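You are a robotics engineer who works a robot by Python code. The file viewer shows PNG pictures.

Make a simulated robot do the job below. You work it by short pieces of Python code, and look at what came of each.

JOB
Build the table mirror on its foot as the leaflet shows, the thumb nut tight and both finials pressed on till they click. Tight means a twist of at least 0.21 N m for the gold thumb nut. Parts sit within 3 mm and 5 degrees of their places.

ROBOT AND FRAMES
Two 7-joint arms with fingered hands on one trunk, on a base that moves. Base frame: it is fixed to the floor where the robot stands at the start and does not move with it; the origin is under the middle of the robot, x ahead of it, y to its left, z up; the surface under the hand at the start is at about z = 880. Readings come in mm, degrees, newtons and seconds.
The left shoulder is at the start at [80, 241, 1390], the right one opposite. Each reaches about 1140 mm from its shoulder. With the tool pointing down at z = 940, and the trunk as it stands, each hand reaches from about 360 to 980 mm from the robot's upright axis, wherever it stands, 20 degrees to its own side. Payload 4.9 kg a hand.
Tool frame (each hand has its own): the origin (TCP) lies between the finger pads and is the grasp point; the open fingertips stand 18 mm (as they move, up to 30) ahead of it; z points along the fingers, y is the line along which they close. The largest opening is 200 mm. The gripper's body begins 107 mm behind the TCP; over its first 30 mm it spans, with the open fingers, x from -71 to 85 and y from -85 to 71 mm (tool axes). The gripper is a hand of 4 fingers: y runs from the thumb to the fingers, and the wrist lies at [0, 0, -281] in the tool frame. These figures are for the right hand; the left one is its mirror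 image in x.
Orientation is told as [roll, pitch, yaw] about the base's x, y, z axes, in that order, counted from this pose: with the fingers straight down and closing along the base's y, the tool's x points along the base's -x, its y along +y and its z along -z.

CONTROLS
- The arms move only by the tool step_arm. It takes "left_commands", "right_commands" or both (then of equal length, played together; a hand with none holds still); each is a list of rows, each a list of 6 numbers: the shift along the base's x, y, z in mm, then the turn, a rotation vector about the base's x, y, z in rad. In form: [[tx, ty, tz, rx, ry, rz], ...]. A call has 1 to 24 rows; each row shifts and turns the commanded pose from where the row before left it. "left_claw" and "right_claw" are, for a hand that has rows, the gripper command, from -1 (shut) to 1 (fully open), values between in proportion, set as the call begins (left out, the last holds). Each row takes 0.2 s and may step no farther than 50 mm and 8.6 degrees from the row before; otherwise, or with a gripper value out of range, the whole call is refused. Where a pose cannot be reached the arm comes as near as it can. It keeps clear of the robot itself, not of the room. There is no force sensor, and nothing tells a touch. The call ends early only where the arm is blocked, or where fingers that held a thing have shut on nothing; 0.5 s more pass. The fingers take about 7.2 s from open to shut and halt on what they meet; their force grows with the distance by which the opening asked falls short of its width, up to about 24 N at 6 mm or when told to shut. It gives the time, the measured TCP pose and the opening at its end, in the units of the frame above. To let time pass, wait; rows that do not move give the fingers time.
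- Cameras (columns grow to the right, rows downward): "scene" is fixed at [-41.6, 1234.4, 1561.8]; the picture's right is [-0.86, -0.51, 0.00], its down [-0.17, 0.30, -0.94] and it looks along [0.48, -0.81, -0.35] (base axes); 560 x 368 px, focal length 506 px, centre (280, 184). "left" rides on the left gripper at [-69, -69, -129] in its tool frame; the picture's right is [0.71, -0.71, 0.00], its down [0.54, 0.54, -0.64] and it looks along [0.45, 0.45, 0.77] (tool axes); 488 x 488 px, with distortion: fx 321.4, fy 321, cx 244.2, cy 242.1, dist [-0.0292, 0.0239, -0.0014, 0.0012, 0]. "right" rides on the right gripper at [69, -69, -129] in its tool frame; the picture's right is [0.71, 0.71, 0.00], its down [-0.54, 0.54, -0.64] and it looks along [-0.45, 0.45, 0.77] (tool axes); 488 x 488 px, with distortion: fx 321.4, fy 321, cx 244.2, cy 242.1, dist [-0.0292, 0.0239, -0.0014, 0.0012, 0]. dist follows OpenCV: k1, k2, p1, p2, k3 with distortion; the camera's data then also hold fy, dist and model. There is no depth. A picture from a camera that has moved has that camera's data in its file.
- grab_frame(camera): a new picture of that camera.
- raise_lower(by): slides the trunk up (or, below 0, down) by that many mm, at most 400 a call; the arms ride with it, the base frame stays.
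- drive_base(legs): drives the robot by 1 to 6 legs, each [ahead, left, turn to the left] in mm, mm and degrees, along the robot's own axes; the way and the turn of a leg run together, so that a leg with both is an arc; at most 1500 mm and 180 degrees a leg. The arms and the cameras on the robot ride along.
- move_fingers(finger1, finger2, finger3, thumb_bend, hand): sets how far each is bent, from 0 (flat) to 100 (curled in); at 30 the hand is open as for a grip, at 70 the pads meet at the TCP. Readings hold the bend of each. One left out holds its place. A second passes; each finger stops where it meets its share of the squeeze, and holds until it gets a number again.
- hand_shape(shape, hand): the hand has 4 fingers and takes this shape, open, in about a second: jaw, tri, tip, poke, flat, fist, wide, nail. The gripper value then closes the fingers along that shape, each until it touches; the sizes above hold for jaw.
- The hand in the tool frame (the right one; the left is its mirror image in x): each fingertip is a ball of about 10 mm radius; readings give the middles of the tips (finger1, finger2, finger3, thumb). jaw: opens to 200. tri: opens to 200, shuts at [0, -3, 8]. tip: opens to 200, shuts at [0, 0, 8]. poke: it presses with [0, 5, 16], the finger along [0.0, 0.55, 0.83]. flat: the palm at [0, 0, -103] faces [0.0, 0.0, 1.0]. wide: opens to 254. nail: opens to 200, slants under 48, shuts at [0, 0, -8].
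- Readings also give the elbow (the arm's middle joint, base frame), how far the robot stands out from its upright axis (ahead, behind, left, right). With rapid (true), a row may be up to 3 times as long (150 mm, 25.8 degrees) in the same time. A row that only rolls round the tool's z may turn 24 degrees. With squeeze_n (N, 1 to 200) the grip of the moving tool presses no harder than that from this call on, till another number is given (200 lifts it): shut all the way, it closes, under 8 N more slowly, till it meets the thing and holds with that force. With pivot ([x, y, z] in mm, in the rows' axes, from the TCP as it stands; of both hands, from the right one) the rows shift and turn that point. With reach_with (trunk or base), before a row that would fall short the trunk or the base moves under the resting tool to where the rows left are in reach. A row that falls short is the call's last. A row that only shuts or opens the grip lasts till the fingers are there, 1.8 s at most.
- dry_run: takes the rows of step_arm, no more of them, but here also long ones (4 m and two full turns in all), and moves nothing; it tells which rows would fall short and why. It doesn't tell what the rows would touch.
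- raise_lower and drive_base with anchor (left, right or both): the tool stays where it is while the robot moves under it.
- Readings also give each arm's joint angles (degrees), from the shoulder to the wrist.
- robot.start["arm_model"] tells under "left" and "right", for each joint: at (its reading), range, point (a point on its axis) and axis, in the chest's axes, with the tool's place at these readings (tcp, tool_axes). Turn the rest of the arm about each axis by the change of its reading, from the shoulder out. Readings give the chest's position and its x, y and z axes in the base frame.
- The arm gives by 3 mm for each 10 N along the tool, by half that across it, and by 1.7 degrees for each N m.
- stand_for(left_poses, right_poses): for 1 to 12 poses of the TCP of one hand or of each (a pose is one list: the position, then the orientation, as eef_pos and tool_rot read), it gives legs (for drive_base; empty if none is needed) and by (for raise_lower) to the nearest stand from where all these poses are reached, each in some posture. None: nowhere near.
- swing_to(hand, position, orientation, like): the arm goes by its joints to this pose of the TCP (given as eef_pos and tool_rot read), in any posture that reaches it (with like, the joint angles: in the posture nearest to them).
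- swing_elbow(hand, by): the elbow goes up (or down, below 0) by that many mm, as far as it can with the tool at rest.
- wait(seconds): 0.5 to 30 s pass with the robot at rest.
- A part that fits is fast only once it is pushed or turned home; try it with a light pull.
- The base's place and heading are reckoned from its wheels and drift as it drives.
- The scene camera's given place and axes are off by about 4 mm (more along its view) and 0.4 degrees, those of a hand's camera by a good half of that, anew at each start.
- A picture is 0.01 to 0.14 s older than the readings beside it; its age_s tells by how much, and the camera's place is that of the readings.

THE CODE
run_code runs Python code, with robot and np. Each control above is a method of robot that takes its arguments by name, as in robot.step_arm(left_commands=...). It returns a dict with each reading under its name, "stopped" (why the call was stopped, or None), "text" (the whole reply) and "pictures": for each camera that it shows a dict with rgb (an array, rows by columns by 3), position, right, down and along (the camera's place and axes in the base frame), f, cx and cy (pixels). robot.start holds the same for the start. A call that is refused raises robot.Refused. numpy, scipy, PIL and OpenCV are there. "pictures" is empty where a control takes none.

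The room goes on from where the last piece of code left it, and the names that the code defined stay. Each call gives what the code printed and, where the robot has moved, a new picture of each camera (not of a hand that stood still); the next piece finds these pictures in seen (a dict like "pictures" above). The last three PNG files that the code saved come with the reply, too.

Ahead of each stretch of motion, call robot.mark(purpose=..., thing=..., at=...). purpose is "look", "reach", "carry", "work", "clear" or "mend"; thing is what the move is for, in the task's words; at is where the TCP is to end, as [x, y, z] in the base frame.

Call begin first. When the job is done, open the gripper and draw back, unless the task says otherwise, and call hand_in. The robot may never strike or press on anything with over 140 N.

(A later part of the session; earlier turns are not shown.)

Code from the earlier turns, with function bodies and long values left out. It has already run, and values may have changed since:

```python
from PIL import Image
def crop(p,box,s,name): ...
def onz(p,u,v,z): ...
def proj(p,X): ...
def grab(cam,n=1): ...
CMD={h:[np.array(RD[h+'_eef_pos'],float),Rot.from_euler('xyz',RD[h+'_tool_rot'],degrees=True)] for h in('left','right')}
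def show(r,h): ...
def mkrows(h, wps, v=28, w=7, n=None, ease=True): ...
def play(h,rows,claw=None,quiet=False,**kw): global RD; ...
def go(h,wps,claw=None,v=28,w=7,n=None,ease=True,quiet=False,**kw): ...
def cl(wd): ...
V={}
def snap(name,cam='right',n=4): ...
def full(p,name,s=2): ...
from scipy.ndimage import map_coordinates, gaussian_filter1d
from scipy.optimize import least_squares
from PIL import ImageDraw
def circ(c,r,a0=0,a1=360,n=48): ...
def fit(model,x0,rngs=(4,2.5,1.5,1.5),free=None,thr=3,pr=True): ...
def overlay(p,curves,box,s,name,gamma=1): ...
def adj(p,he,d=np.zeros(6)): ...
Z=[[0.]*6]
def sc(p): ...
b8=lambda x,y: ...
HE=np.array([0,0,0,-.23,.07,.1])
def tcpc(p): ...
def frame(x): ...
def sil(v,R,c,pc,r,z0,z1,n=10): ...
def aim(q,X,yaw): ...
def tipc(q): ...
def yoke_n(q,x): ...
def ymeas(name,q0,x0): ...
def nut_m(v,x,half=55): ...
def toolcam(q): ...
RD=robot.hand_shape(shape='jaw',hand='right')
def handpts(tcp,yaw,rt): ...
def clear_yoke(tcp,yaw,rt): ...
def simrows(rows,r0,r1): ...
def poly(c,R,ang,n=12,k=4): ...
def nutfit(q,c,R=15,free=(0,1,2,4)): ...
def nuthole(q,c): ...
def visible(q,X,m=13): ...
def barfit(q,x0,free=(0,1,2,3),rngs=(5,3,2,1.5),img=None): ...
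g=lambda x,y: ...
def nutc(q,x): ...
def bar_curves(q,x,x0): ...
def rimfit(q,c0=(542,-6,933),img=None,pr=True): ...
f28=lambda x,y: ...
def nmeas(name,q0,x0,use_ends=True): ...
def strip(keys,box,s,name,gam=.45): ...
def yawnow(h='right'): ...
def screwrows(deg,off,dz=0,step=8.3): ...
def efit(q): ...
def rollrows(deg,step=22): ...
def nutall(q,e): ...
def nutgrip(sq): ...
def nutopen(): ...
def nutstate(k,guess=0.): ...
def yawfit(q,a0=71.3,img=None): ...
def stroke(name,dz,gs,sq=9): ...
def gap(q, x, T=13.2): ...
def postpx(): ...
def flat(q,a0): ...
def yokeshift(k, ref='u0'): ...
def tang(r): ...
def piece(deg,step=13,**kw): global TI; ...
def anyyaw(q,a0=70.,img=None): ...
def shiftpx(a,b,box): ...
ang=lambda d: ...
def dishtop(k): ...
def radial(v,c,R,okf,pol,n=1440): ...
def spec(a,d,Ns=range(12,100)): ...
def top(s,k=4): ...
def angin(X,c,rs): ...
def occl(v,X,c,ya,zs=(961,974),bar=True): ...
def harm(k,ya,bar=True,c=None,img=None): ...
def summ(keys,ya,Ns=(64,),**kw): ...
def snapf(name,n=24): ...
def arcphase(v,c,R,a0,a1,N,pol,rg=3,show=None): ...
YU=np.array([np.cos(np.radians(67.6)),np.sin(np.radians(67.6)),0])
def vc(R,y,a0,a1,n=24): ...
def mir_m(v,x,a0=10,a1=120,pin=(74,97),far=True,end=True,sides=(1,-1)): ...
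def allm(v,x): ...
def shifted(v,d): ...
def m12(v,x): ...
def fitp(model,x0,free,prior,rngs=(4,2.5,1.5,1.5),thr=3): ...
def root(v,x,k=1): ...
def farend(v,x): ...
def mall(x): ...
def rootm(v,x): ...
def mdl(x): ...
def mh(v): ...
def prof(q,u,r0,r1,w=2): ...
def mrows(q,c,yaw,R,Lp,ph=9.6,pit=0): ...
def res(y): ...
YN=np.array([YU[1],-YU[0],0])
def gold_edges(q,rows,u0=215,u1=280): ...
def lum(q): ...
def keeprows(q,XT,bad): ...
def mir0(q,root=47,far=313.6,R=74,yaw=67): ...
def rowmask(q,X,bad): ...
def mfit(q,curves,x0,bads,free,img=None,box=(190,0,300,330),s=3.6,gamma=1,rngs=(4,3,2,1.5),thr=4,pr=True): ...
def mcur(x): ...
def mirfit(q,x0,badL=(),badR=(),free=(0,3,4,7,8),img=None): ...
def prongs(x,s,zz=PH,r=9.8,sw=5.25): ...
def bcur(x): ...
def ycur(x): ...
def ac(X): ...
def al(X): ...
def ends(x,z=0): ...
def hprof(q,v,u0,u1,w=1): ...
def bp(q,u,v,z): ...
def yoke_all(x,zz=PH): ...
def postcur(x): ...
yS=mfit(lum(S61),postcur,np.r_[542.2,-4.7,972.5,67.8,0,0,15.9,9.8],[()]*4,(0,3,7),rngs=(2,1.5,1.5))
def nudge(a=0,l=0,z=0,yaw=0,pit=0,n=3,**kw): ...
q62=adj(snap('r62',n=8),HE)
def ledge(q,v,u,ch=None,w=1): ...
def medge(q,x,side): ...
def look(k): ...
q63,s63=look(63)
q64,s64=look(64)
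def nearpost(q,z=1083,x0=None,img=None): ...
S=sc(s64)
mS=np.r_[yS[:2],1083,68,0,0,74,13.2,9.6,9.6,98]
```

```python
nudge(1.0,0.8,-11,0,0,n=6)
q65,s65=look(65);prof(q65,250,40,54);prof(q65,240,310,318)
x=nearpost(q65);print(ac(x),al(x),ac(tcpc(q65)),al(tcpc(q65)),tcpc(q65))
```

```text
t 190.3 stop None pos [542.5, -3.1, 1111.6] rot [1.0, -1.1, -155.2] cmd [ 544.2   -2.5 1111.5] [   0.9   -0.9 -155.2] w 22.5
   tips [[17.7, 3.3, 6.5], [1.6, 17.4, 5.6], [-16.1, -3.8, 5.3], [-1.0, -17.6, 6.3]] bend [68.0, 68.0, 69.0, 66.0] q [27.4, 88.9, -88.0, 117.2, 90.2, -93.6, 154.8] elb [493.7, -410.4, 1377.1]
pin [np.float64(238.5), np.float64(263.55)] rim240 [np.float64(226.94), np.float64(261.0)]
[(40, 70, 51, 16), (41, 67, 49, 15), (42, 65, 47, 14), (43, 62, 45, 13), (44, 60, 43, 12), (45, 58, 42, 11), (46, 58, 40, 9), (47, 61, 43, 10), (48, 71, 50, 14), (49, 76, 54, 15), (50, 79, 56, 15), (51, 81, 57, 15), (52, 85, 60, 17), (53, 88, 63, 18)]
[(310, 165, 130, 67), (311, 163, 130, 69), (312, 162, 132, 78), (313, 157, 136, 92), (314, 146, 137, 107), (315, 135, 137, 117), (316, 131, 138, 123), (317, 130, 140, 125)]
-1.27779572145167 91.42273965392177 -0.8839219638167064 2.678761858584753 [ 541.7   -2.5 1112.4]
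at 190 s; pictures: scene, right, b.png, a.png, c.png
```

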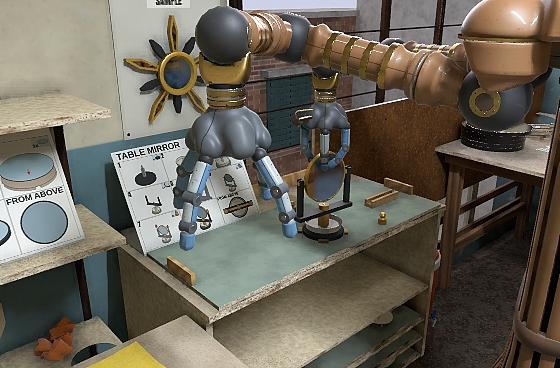

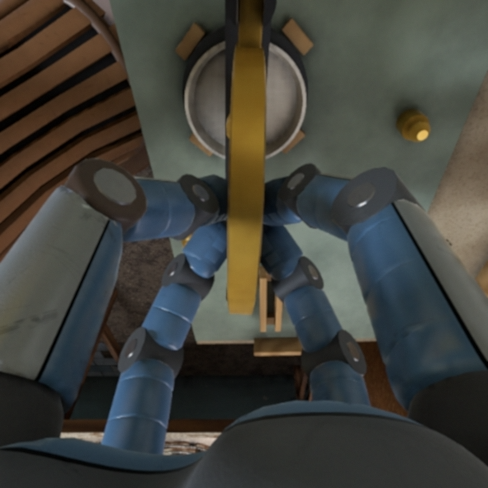

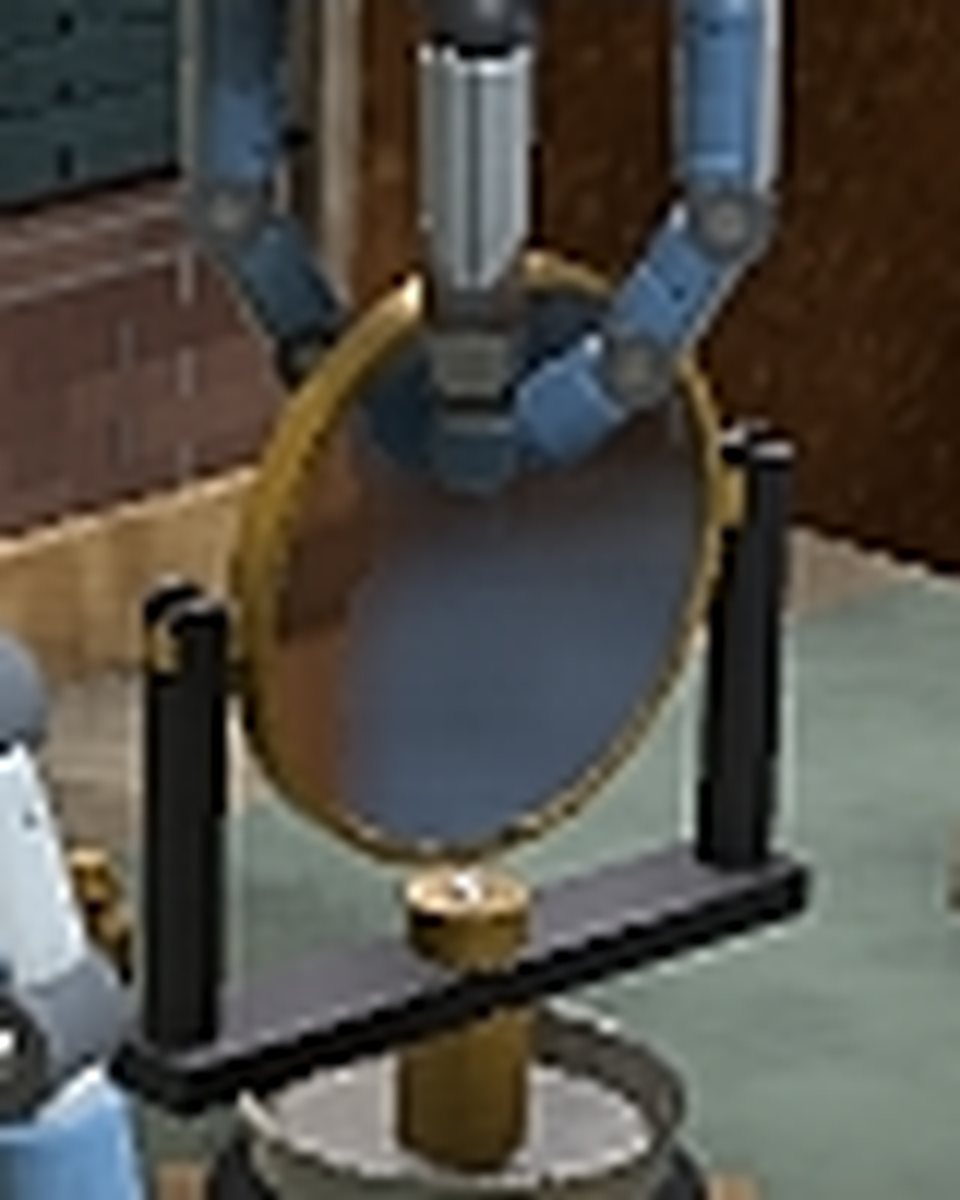

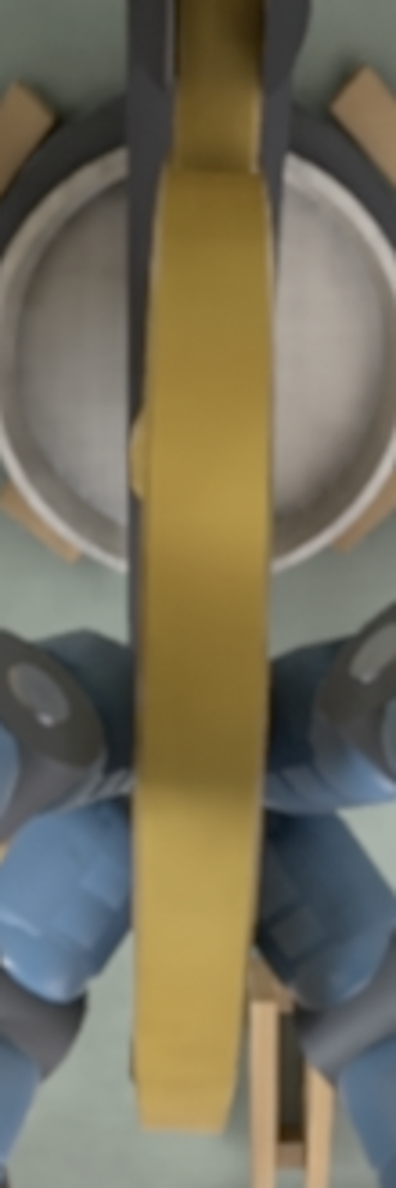

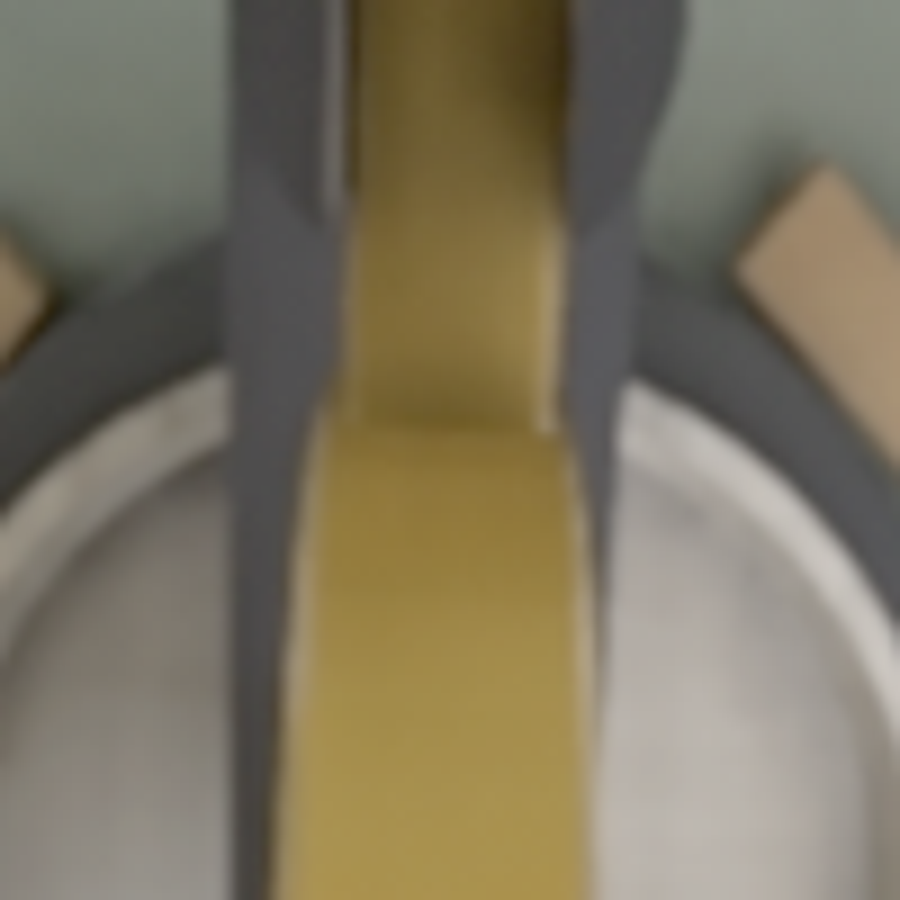

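```python
nudge(-.4,0,-5.2,0,0,n=4)
q66,s66=look(66);prof(q66,250,40,54);prof(q66,240,310,318)
x=nearpost(q66);print(ac(x),al(x),ac(tcpc(q66)),al(tcpc(q66)),tcpc(q66))
def flowbox(a,b,box):
    import cv2
    A=lum(a)['rgb'][...,0];B=lum(b)['rgb'][...,0];u,v=np.meshgrid(np.arange(box[0],box[2]),np.arange(box[1],box[3]))
    def r(y):
        w=map_coordinates(B,[v+y[1],u+y[0]],order=3).ravel();t=A[v,u].ravel();M=np.c_[w,np.ones_like(w)];return M@np.linalg.lstsq(M,t,rcond=None)[0]-t
    best=min(((np.sum(r((dx,dy))**2),dx,dy) for dx in(-1,0,1) for dy in range(-6,7)))
    return np.round(least_squares(r,best[1:],diff_step=None,x_scale=1,method='lm').x,2).tolist()
for a,b in((s64,s65),(s65,s66)): print('rim',flowbox(a,b,(308,192,335,202)),'hand',flowbox(a,b,(342,138,352,154)))
S=sc(s66);mS=np.r_[yS[:2],1067.5,68,0,0,73,13.2,9.6,9.6,98]
overlay(S,yoke_all(yS,110.3)+allm(S,mS),(290,140,360,225),15,'b.png',.8)
```

```text
t 191.6 stop None pos [542.2, -3.1, 1111.7] rot [1.1, -0.8, -155.2] cmd [ 543.8   -2.3 1106.3] [   0.9   -0.9 -155.2] w 22.6
   tips [[17.7, 3.3, 6.5], [1.8, 18.2, 6.4], [-15.8, -3.0, 4.8], [-1.0, -17.6, 6.3]] bend [68.0, 68.0, 69.0, 66.0] q [27.3, 88.8, -88.1, 117.4, 89.9, -93.6, 155.2] elb [492.9, -411.1, 1379.9]
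pin [np.float64(238.5), np.float64(264.06)] rim240 [np.float64(226.72), np.float64(261.03)]
[(40, 65, 47, 14), (41, 63, 45, 13), (42, 61, 44, 13), (43, 59, 42, 12), (44, 56, 40, 11), (45, 54, 38, 10), (46, 52, 36, 8), (47, 52, 36, 7), (48, 59, 41, 9), (49, 66, 47, 12), (50, 70, 49, 12), (51, 73, 51, 12), (52, 76, 54, 13), (53, 80, 56, 15)]
[(310, 157, 124, 61), (311, 158, 125, 63), (312, 159, 127, 68), (313, 157, 129, 76), (314, 153, 132, 89), (315, 142, 133, 102), (316, 131, 131, 111), (317, 126, 133, 117)]
-2.138640427579037 91.78620880748977 -2.442487204463085 3.309091994320768 [ 540.5   -1.3 1112. ]
rim [-0.34, 3.78] hand [-1.18, 3.52]
rim [-0.01, -0.0] hand [0.48, 0.45]
at 192 s; pictures: scene, a.png, c.png, b.png
```

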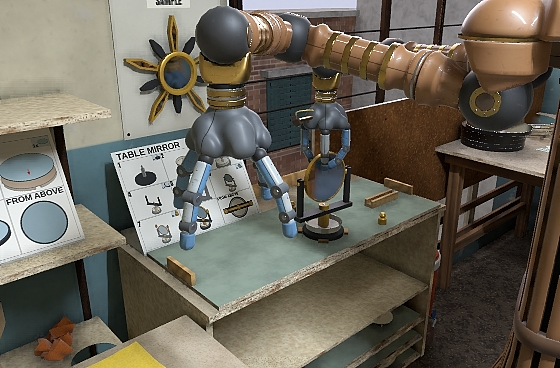

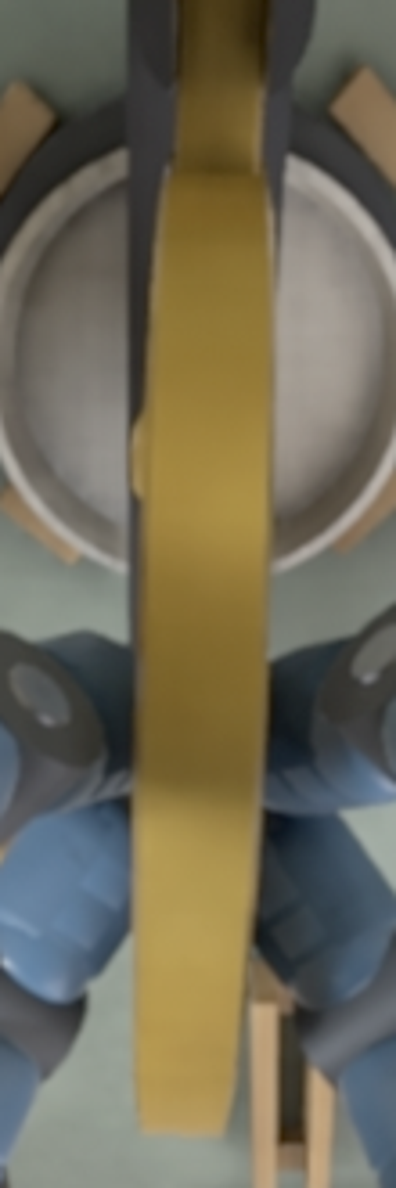

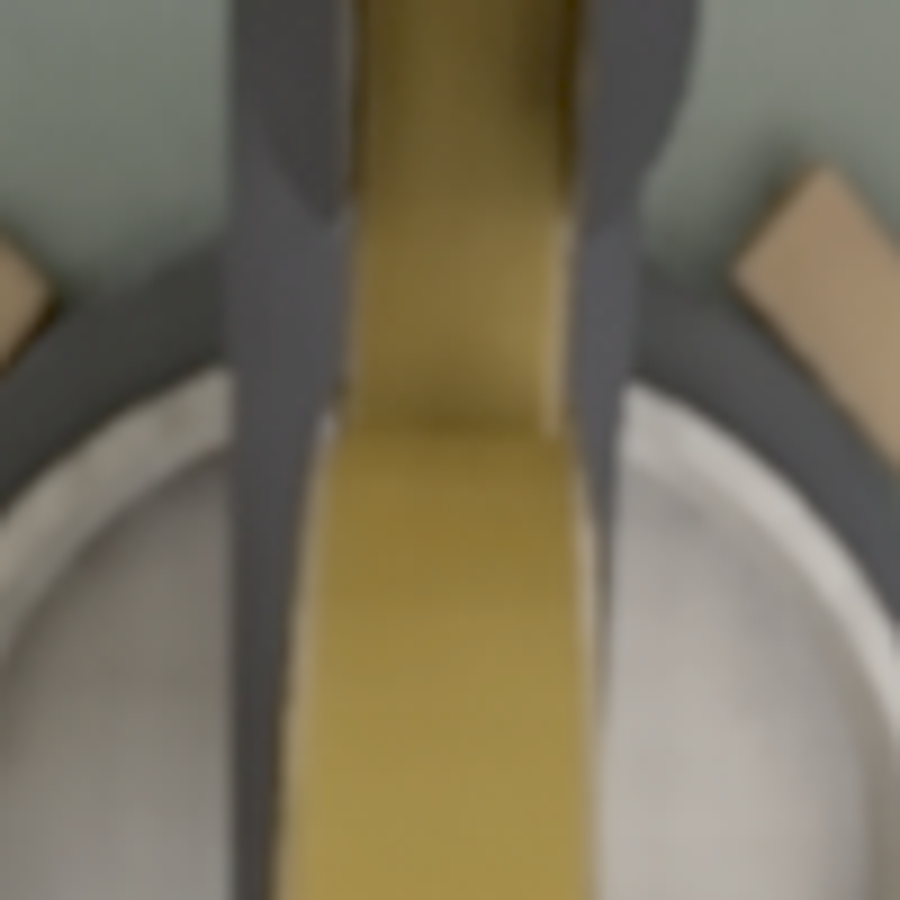

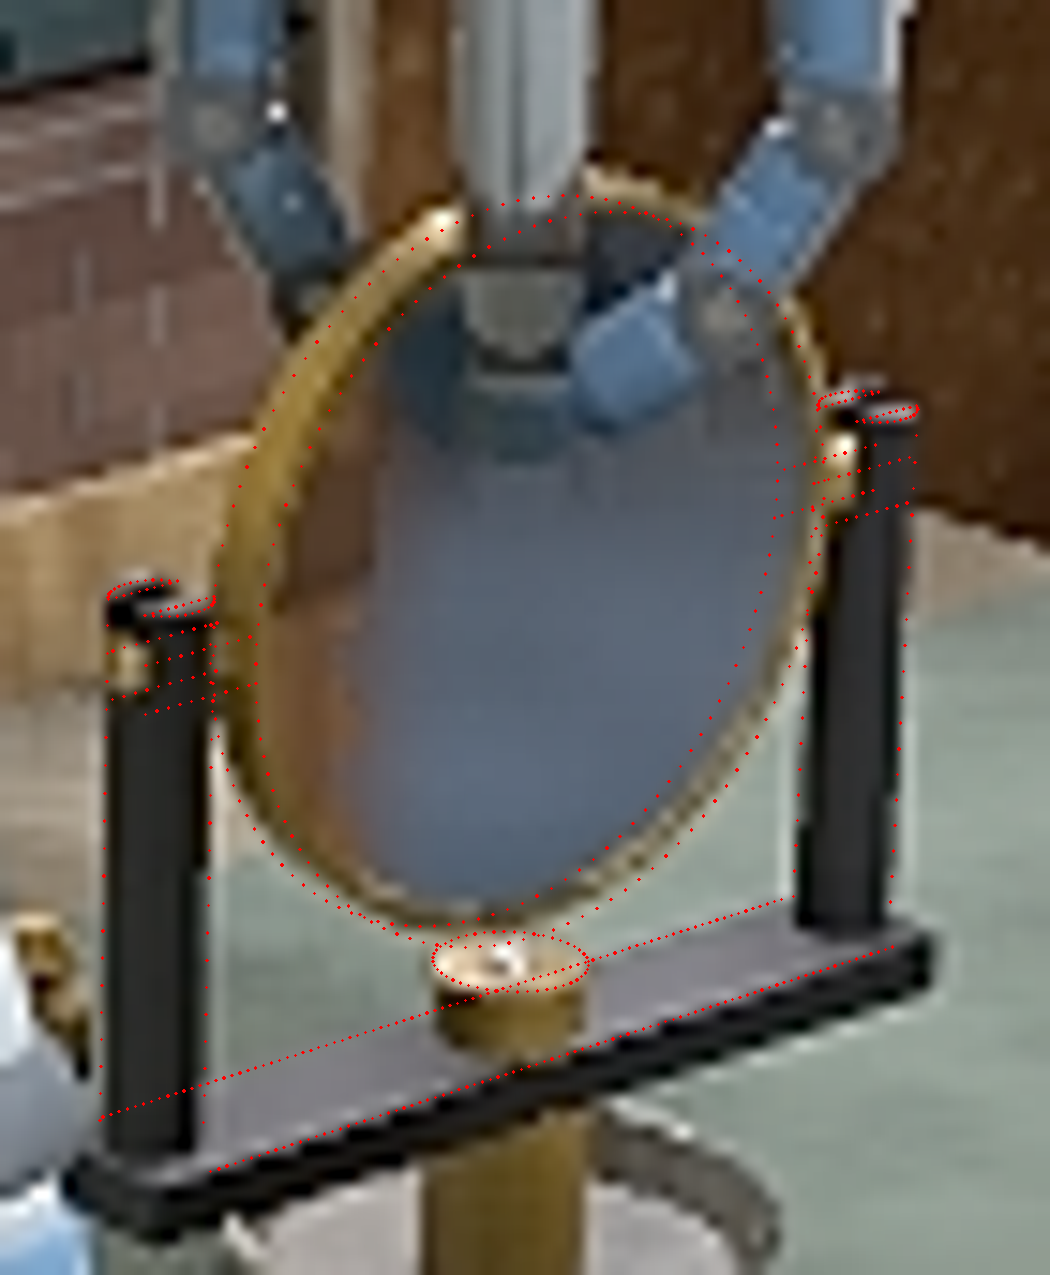

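```python
FA=np.array([695.5,-92.5,899.]);FB=np.array([408,-152,899.])
tiles=[]
for k,v in V.items():
    if v.get('cam')!='right' and not k.startswith('r'): continue
    try: q=adj(v,HE)
    except Exception as e: continue
    for nm,Fp in(('A',FA),('B',FB)):
        X=Fp+[0,0,16];d=X-q['position']
        if d@q['along']<50: continue
        u,w=proj(q,X[None])[0]
        if 20<u<468 and 20<w<400 and visible(q,X[None],20)[0]:
            tiles.append((np.linalg.norm(d),k,nm,u,w,np.degrees(np.arccos(-d[2]/np.linalg.norm(d))),q,d@q['along']))
tiles.sort(key=lambda t:t[7]/np.sin(np.radians(t[5])))
im=Image.new('RGB',(1280,960));d=ImageDraw.Draw(im)
for i,t in enumerate(tiles[:12]):
    h=32*321/t[7];c=Image.fromarray(t[6]['rgb']).resize((320,320),Image.BICUBIC,box=(max(t[3]-h,0),max(t[4]-h,0),min(t[3]+h,488),t[4]+h));im.paste(c,(320*(i%4),320*(i//4)));d.text((320*(i%4)+3,320*(i//4)+3),'%s %s d%d a%d'%(t[1],t[2],t[0],t[5]))
im.save('a.png')
crop(s66,(145,190,265,255),10,'b.png')
# leaflet from the start picture of the left hand
print({k:(v['cam'] if 'cam' in v else None) for k,v in list(V.items())[:6]})
l=grab('left',8);full(l,'c.png',2)
```

```text
{'r0': 'right', 'r1': 'right', 'r2': 'right', 'r3': 'right', 'r4': 'right', 'r5': 'right'}
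at 192 s; pictures: a.png, b.png, c.png
```

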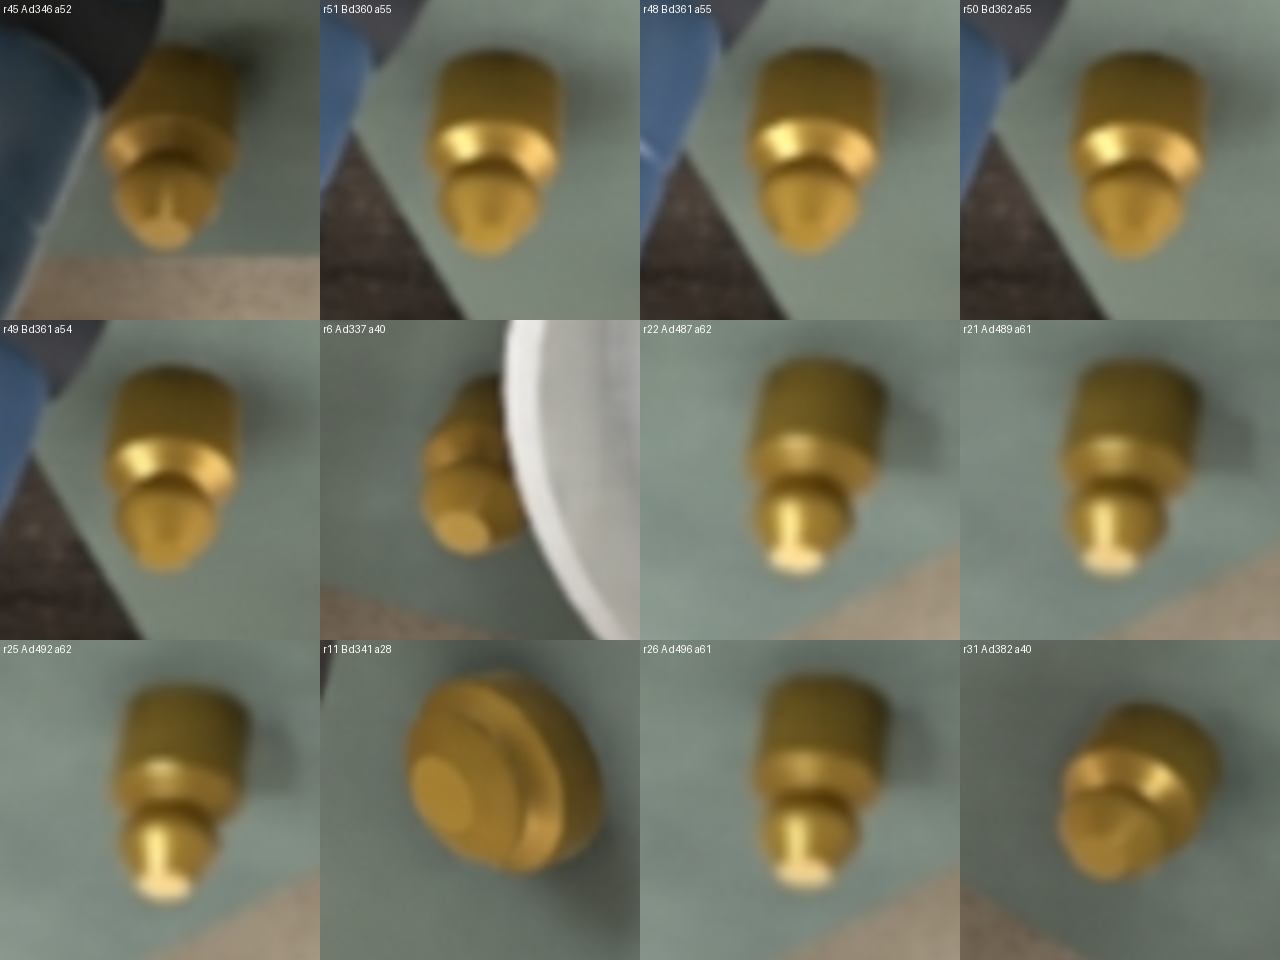

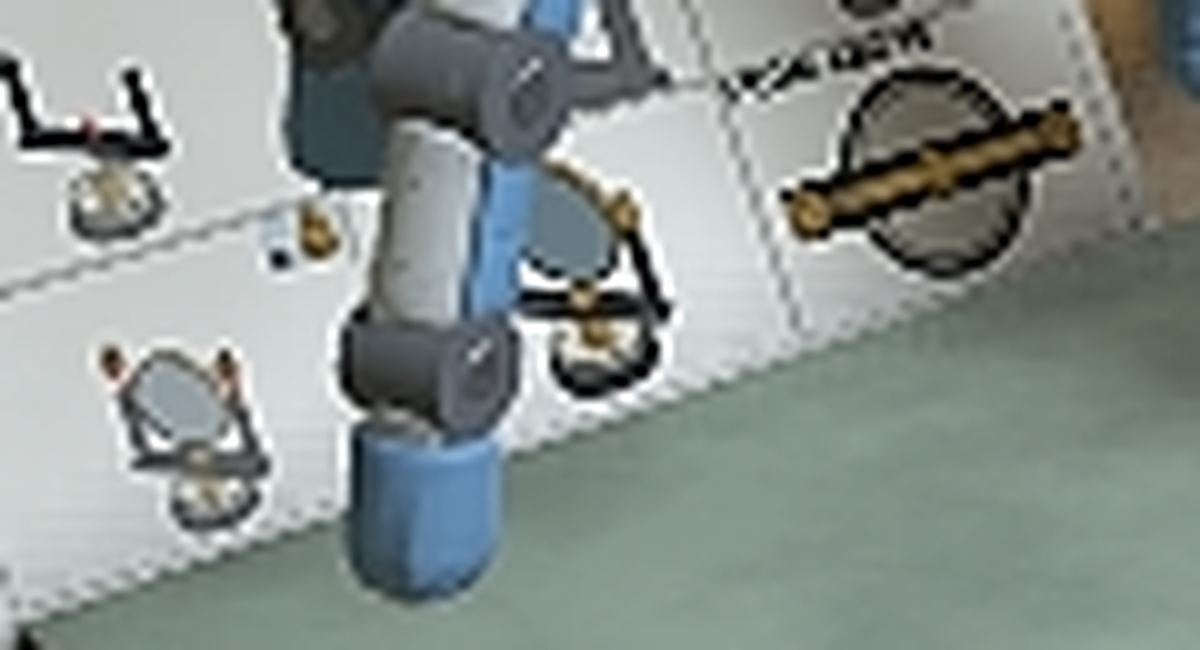

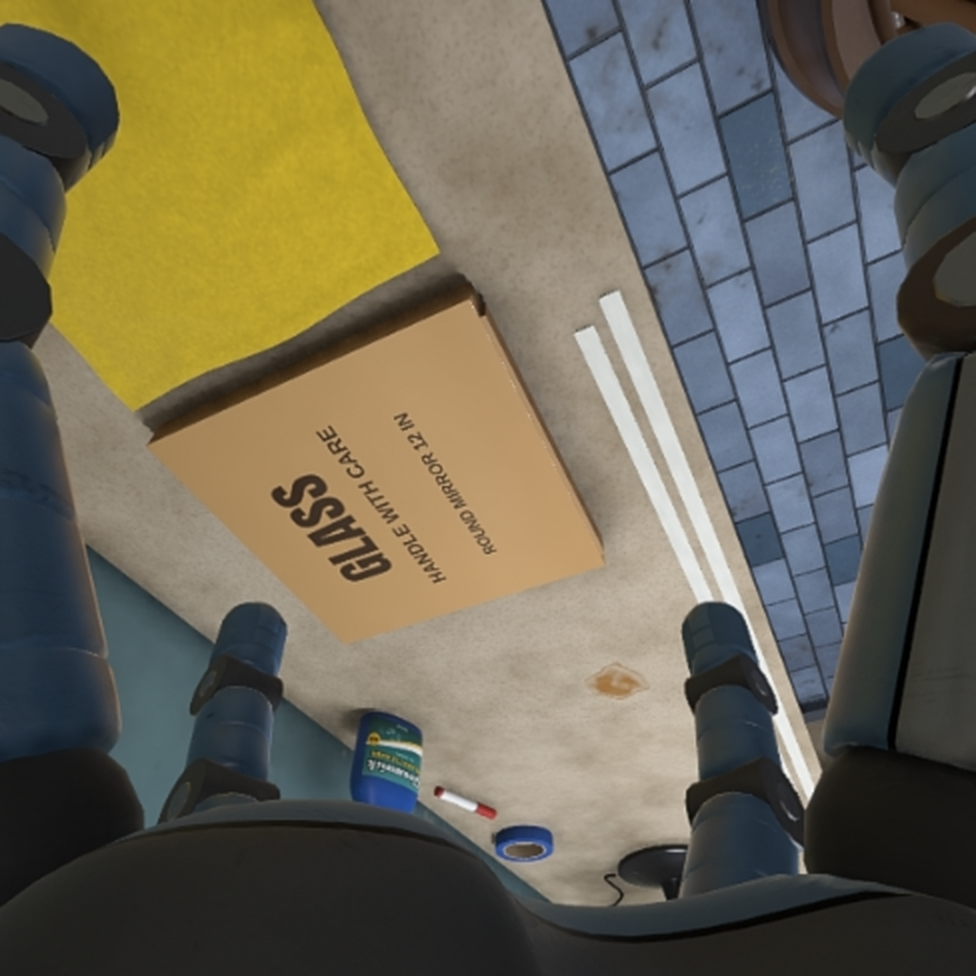

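```python
robot.mark(purpose="clear",thing="mirror",at=[541,-3,1180])
p=CMD['right'][0].copy()
play('right',[[0,0,3,0,0,0],[0,0,1.5,0,0,0]]+Z+Z,claw=cl(48),quiet=True);show(RD,'right')
assert RD['right_width']>38
go('right',[([p[0],p[1]-1,1182],-155.5)],v=18)
q67=adj(snap('r67',n=8),HE);s67=snap('s67','scene',8);crop(s67,(285,130,365,230),12,'b.png');full(q67,'a.png',2.5)
print('rim',flowbox(s66,s67,(308,192,335,202)))
```

```text
t 192.9 stop None pos [542.4, -3.2, 1111.9] rot [1.1, -1.1, -155.2] cmd [ 543.8   -2.3 1110.8] [   0.9   -0.9 -155.2] w 50.1
   tips [[34.3, 0.2, 7.6], [-0.4, 34.0, 7.5], [-33.4, 0.0, 8.0], [0.3, -34.5, 8.3]] bend [60.0, 60.0, 61.0, 60.0] q [27.4, 88.8, -88.0, 117.4, 90.1, -93.7, 155.1] elb [495.4, -408.7, 1376.0]
t 194.5 stop None pos [538.6, -2.3, 1183.2] rot [0.1, 0.0, -155.4] cmd [ 543.8   -3.3 1182. ] [   0.     0.  -155.5] w 47.6
   tips [[34.3, 0.2, 7.6], [-0.4, 34.0, 7.5], [-33.0, 0.1, 8.1], [0.3, -34.5, 8.3]] bend [60.0, 60.0, 61.0, 60.0] q [28.0, 93.8, -81.0, 117.6, 97.2, -96.2, 155.6] elb [493.8, -416.0, 1418.2]
rim [0.05, -0.02]
at 195 s; pictures: scene, right, b.png, a.png
```

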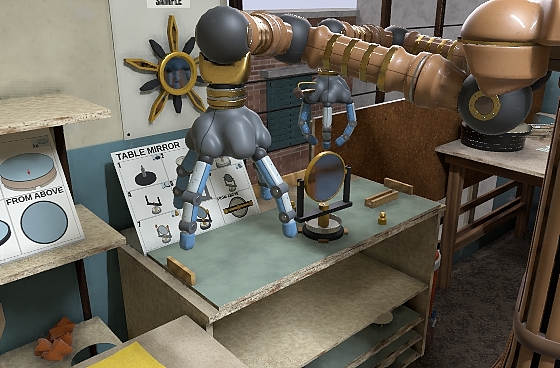

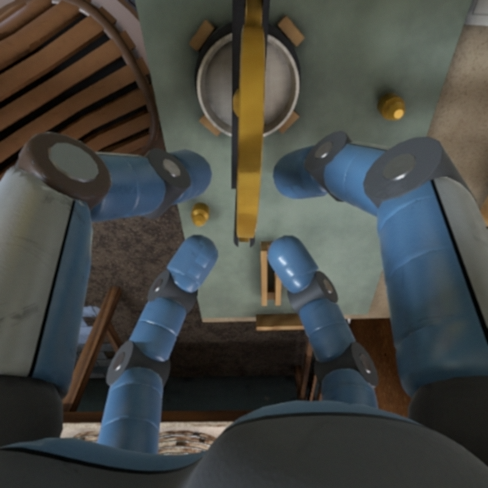

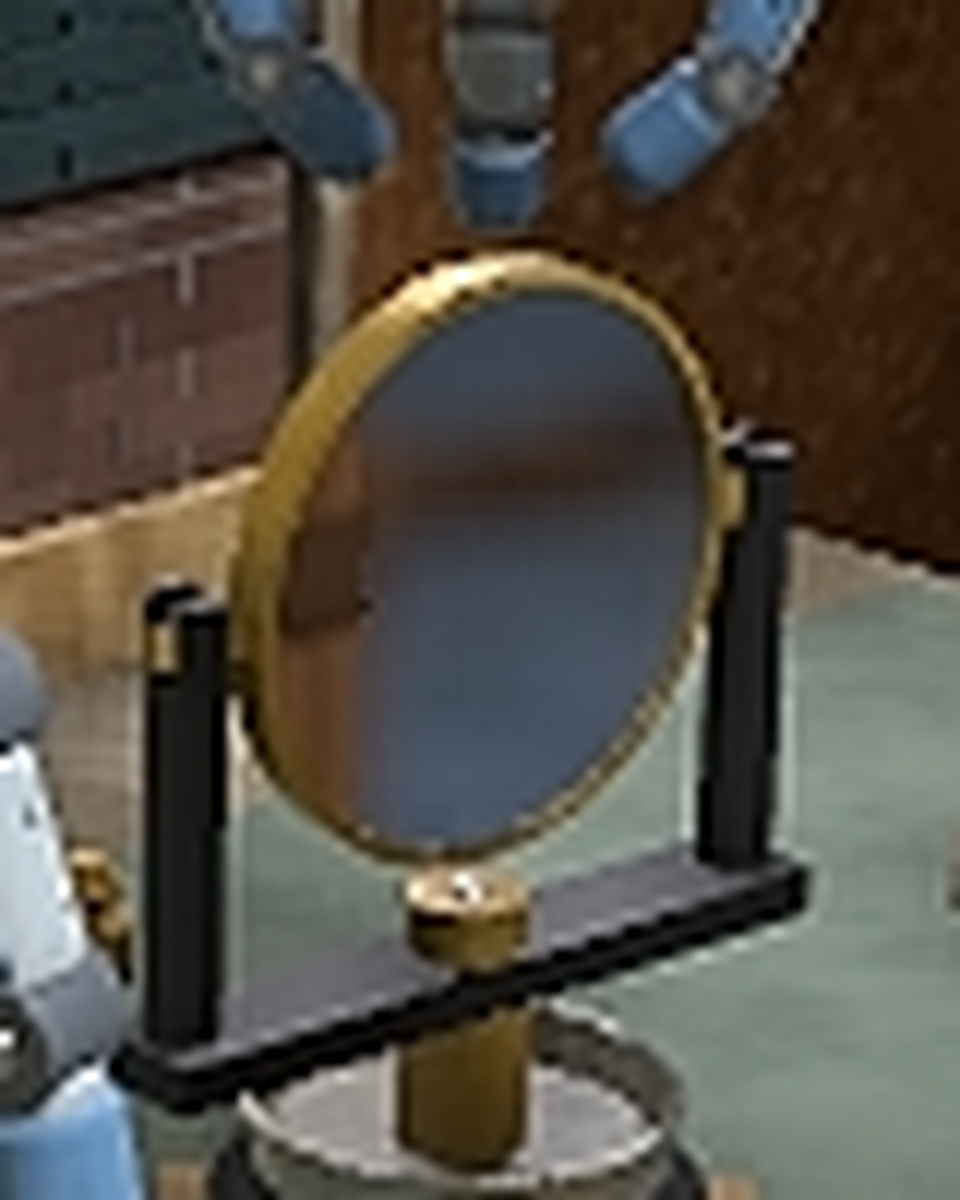

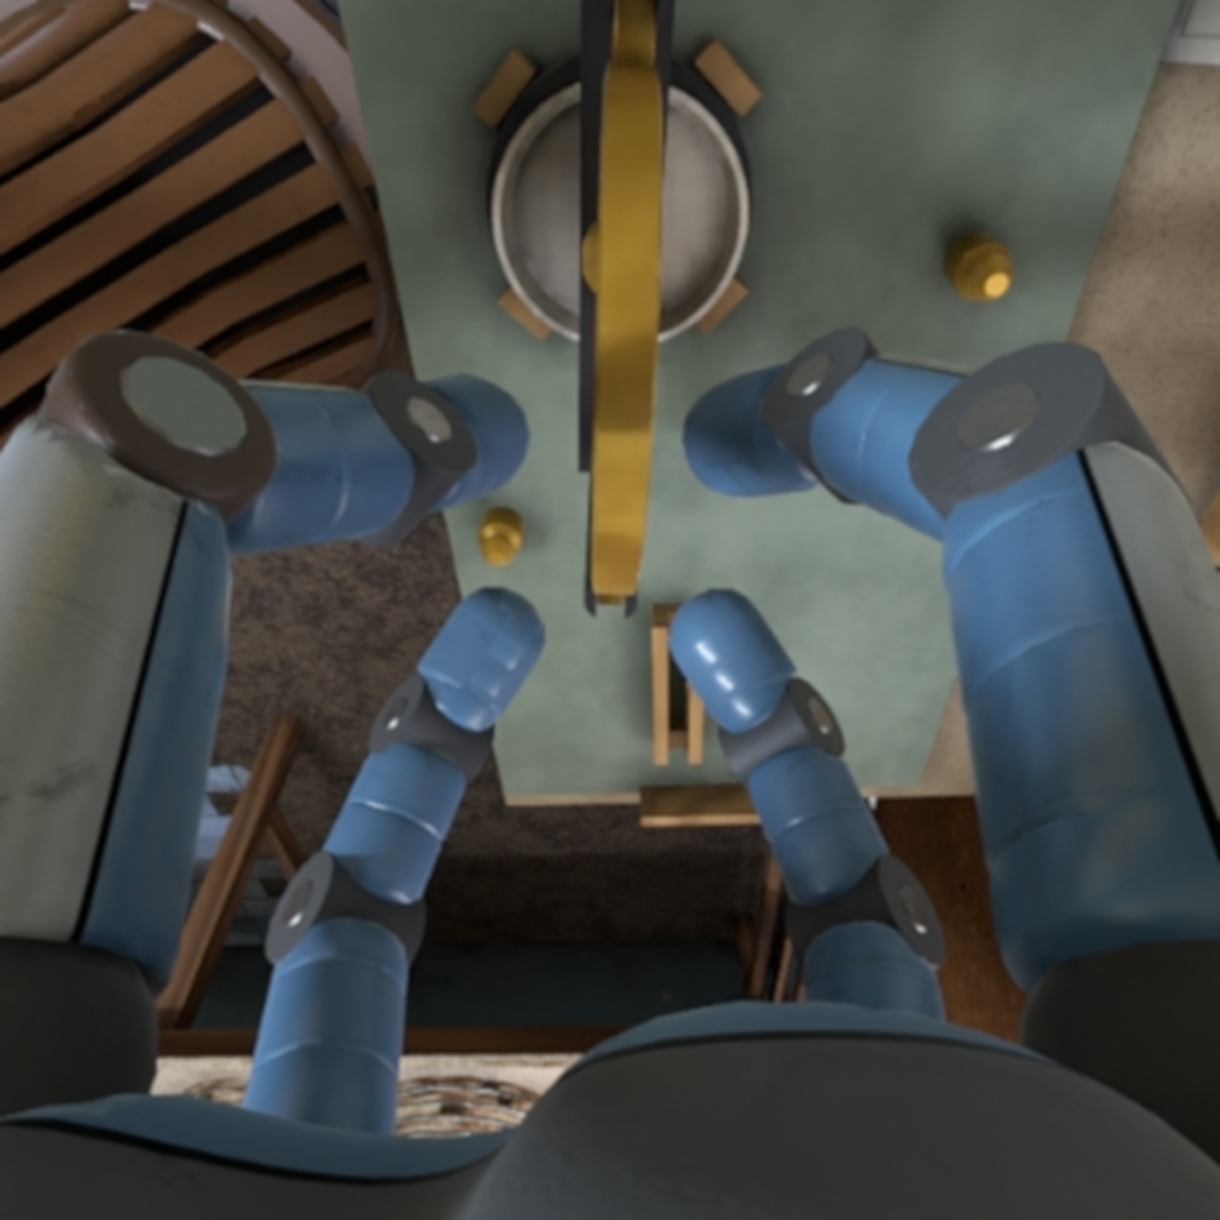

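```python
robot.mark(purpose="reach",thing="first finial",at=[695.5,-92.5,930])
rows=mkrows('right',[([598,-34,1184],-156),([658,-69,1132],-157),([692,-89,1055],-157.3),([698.5,-92.5,975],-157.3)],v=26)
d=robot.dry_run(right_commands=rows);print(d['text'][:60],simrows(rows,34,34))
play('right',rows,claw=cl(42))
q68=adj(snap('r68',n=8),HE);full(q68,'a.png',2.5)
u,v=proj(q68,(FA+[0,0,16])[None])[0].astype(int);crop(q68,(u-45,v-45,u+45,v+45),11,'b.png');print(u,v)
```

```text
every row is in reach
right fingertips at the last pose, as  [(91, 237), (91, 249), (93, 265), (93, 281), (90, 296), (90, 313), (93, 331), (93, 344), (94, 358), (96, 374), (99, 388), (100, 399), (102, 411), (103, 421), (104, 425)]
t 197.9 stop None pos [694.7, -93.7, 976.8] rot [0.0, 0.0, -157.3] cmd [698.5 -92.5 975. ] [   0.     0.  -157.3] w 41.7
   tips [[29.6, 0.1, 7.5], [0.6, 30.8, 7.4], [-29.8, -0.5, 8.0], [-0.3, -30.9, 7.4]] bend [62.0, 62.0, 62.0, 62.0] q [32.8, 79.8, -96.1, 95.6, 79.0, -84.9, 131.1] elb [472.3, -444.7, 1303.8]
243 165
at 198 s; pictures: scene, right, a.png, b.png
```

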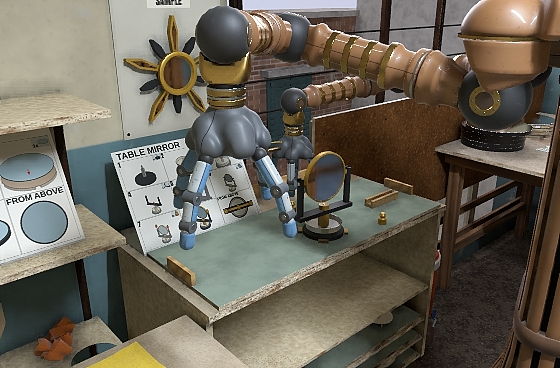

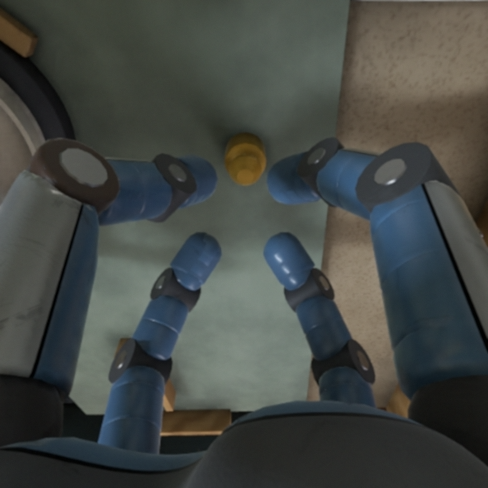

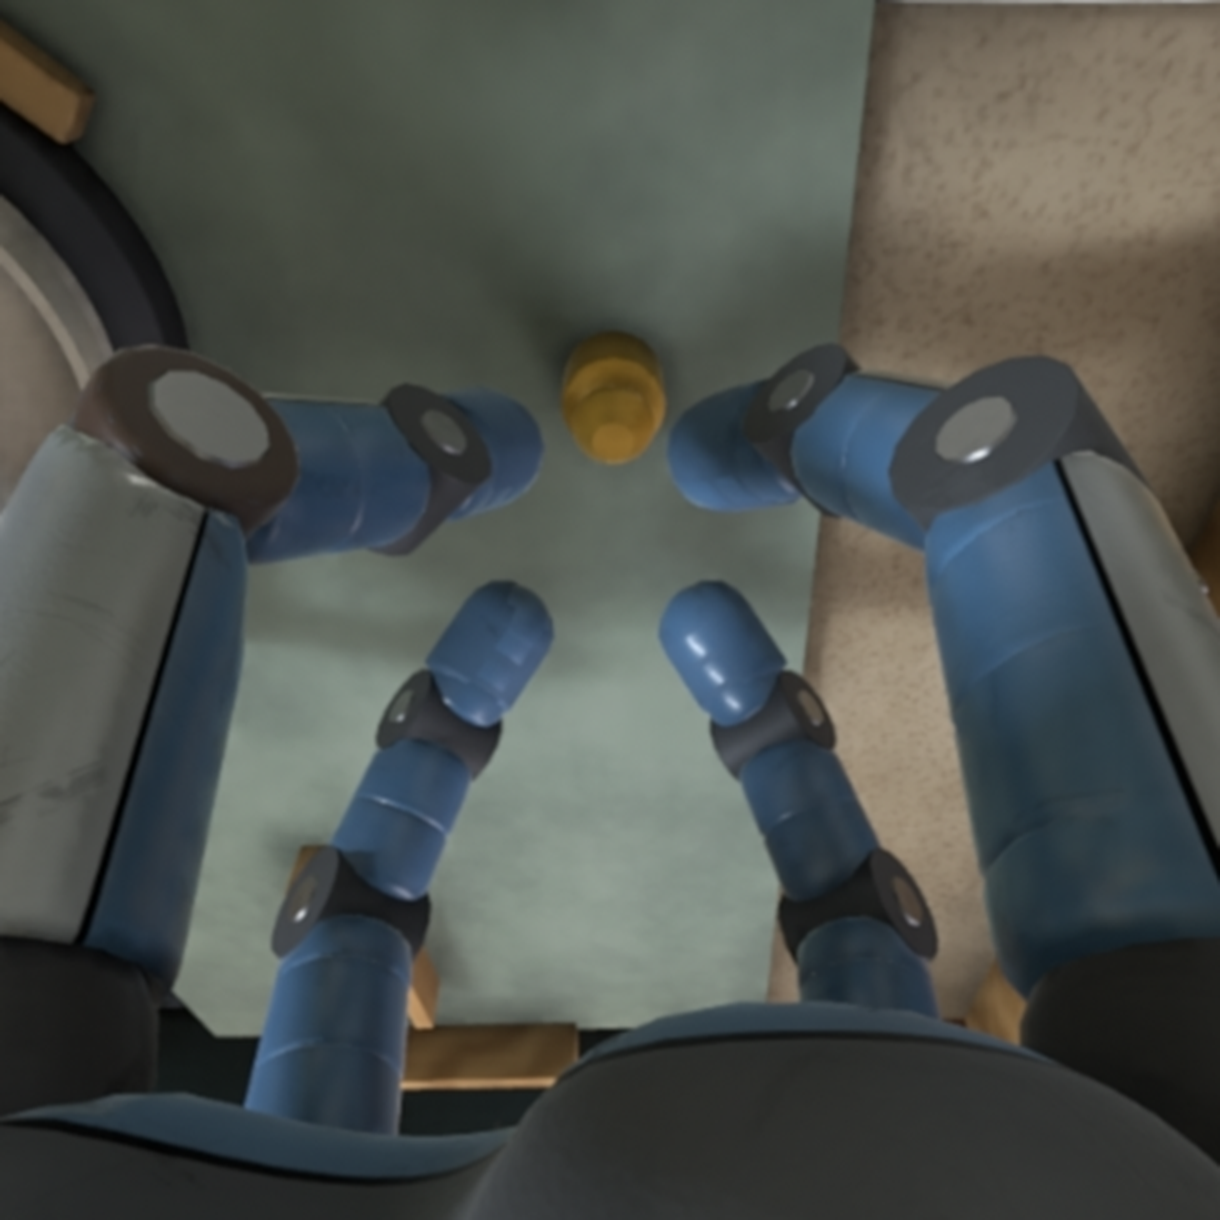

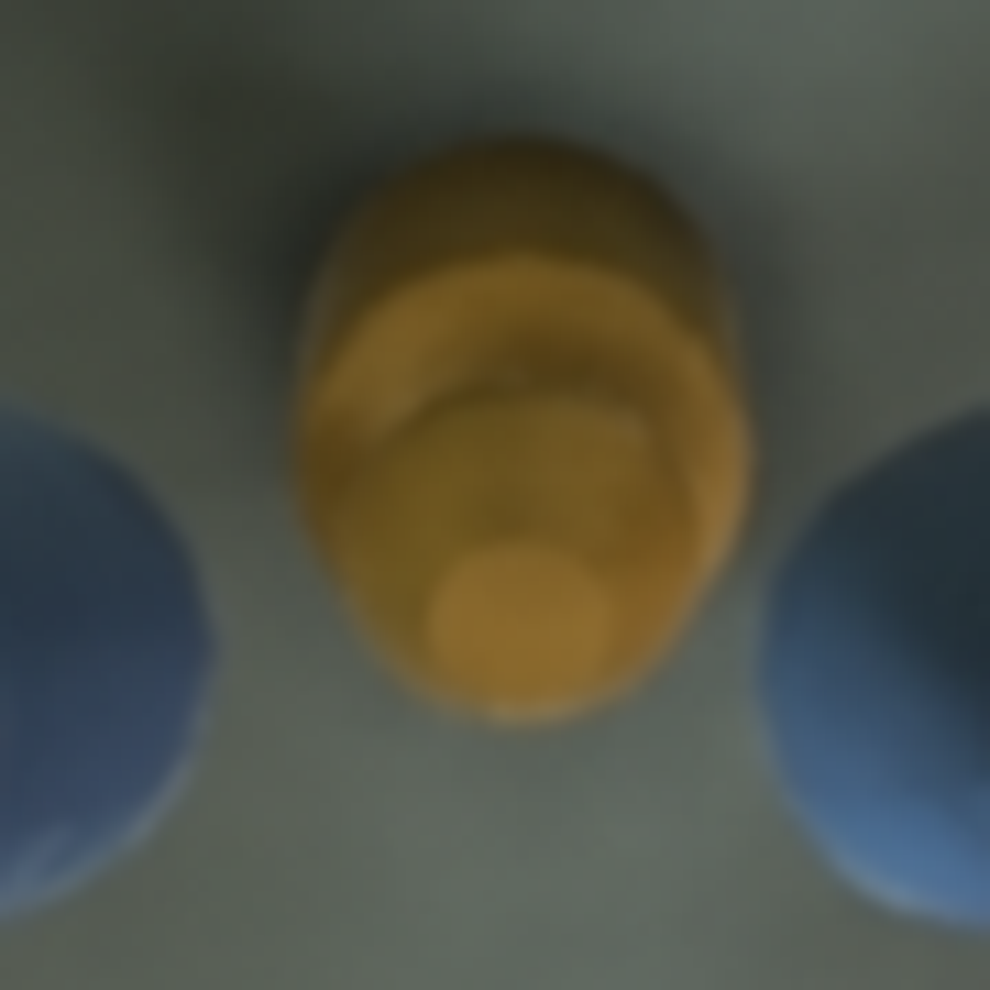

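```python
def fincur(q,c,g,axis=(0,0),which=(0,1,2,3,4)):
    rb,hb,rk,hk,rt,ht=g;F,Rm,c=frame([*c,0,*axis]);o=q['position']-c;a=np.degrees(np.arctan2(o[1],o[0]))
    L=[[circ([0,0,0],rb,a-65,a+65,20)],[circ([0,0,hb],rb,a-95,a+95,30)],[circ([0,0,hk],rk,a-70,a+70,20)],[circ([0,0,ht],rt,a-110,a+110,20)],sil(q,Rm,c,np.zeros(2),rb,5,hb-1,6)]
    return [F(l) for i in which for l in L[i]]
G0=np.array([13.3,16,10.3,28,5,37.])
cA=np.array(onz(q68,245.2,159.5,915));cA[2]=899;print(cA)
x=fit(lambda x:[(q68,l) for l in fincur(q68,x[:3],x[3:9])],np.r_[cA,G0],free=[0,1,3,4,5,6,7,8],thr=1.5,rngs=(3,2.5,1.5,1.5));xA=x
overlay(q68,fincur(q68,x[:3],x[3:9]),(205,120,285,200),11,'a.png',.8)
ims=[]
for k,Fp in(('r51',FB),('r22',x[:3]),('r45',x[:3])):
    q=adj(V[k],HE);best=None
    y=fit(lambda y:[(q,l) for l in fincur(q,y[:3],y[3:9],which=(0,1,4))],np.r_[Fp,x[3:9]],free=[0,1],thr=1.5,rngs=(4,2.5,1.5))
    y=fit(lambda y:[(q,l) for l in fincur(q,y[:3],y[3:9],which=(0,1,2,4))],y,free=[0,1,3,4,5,6],thr=1.5,rngs=(2,1.5))
    u,v=proj(q,(y[:3]+[0,0,18])[None])[0].astype(int);overlay(q,fincur(q,y[:3],y[3:9])+[circ(y[:3]+[0,0,y[8]],y[7],n=24),circ(y[:3]+[0,0,y[6]],y[5],n=24)],(u-22,v-30,u+22,v+30),10,'b.png');ims.append(Image.open('b.png').copy())
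im=Image.new('RGB',(1320,600));[im.paste(i,(440*k,0)) for k,i in enumerate(ims)];im.save('b.png')
crop(s67,(372,205,394,230),40,'c.png')
print(aim(q68,xA[:3]+[0,0,30],-157.3),tcpc(q68))
```

```text
[698.1 -88.7 899. ]
fit [697.38, -89.77, 899.0, 13.12, 17.98, 10.54, 29.18, 4.89, 35.73] n 101 mad px 0.19
fit [411.28, -150.66, 899.0, 13.12, 17.98, 10.54, 29.18, 4.89, 35.73] n 61 mad px 0.17
fit [411.73, -150.06, 899.0, 12.45, 17.77, 9.53, 28.26, 4.89, 35.73] n 79 mad px 0.15
fit [694.53, -84.3, 899.0, 13.12, 17.98, 10.54, 29.18, 4.89, 35.73] n 61 mad px 0.21
fit [694.63, -84.49, 899.0, 12.84, 17.18, 10.83, 28.85, 4.89, 35.73] n 81 mad px 0.15
fit [692.05, -89.13, 899.0, 13.12, 17.98, 10.54, 29.18, 4.89, 35.73] n 56 mad px 0.24
fit [691.56, -88.86, 899.0, 12.51, 17.6, 9.82, 28.19, 4.89, 35.73] n 71 mad px 0.15
[701.  -89.6 927.6] [694.5 -94.1 976.4]
at 198 s; pictures: a.png, b.png, c.png
```

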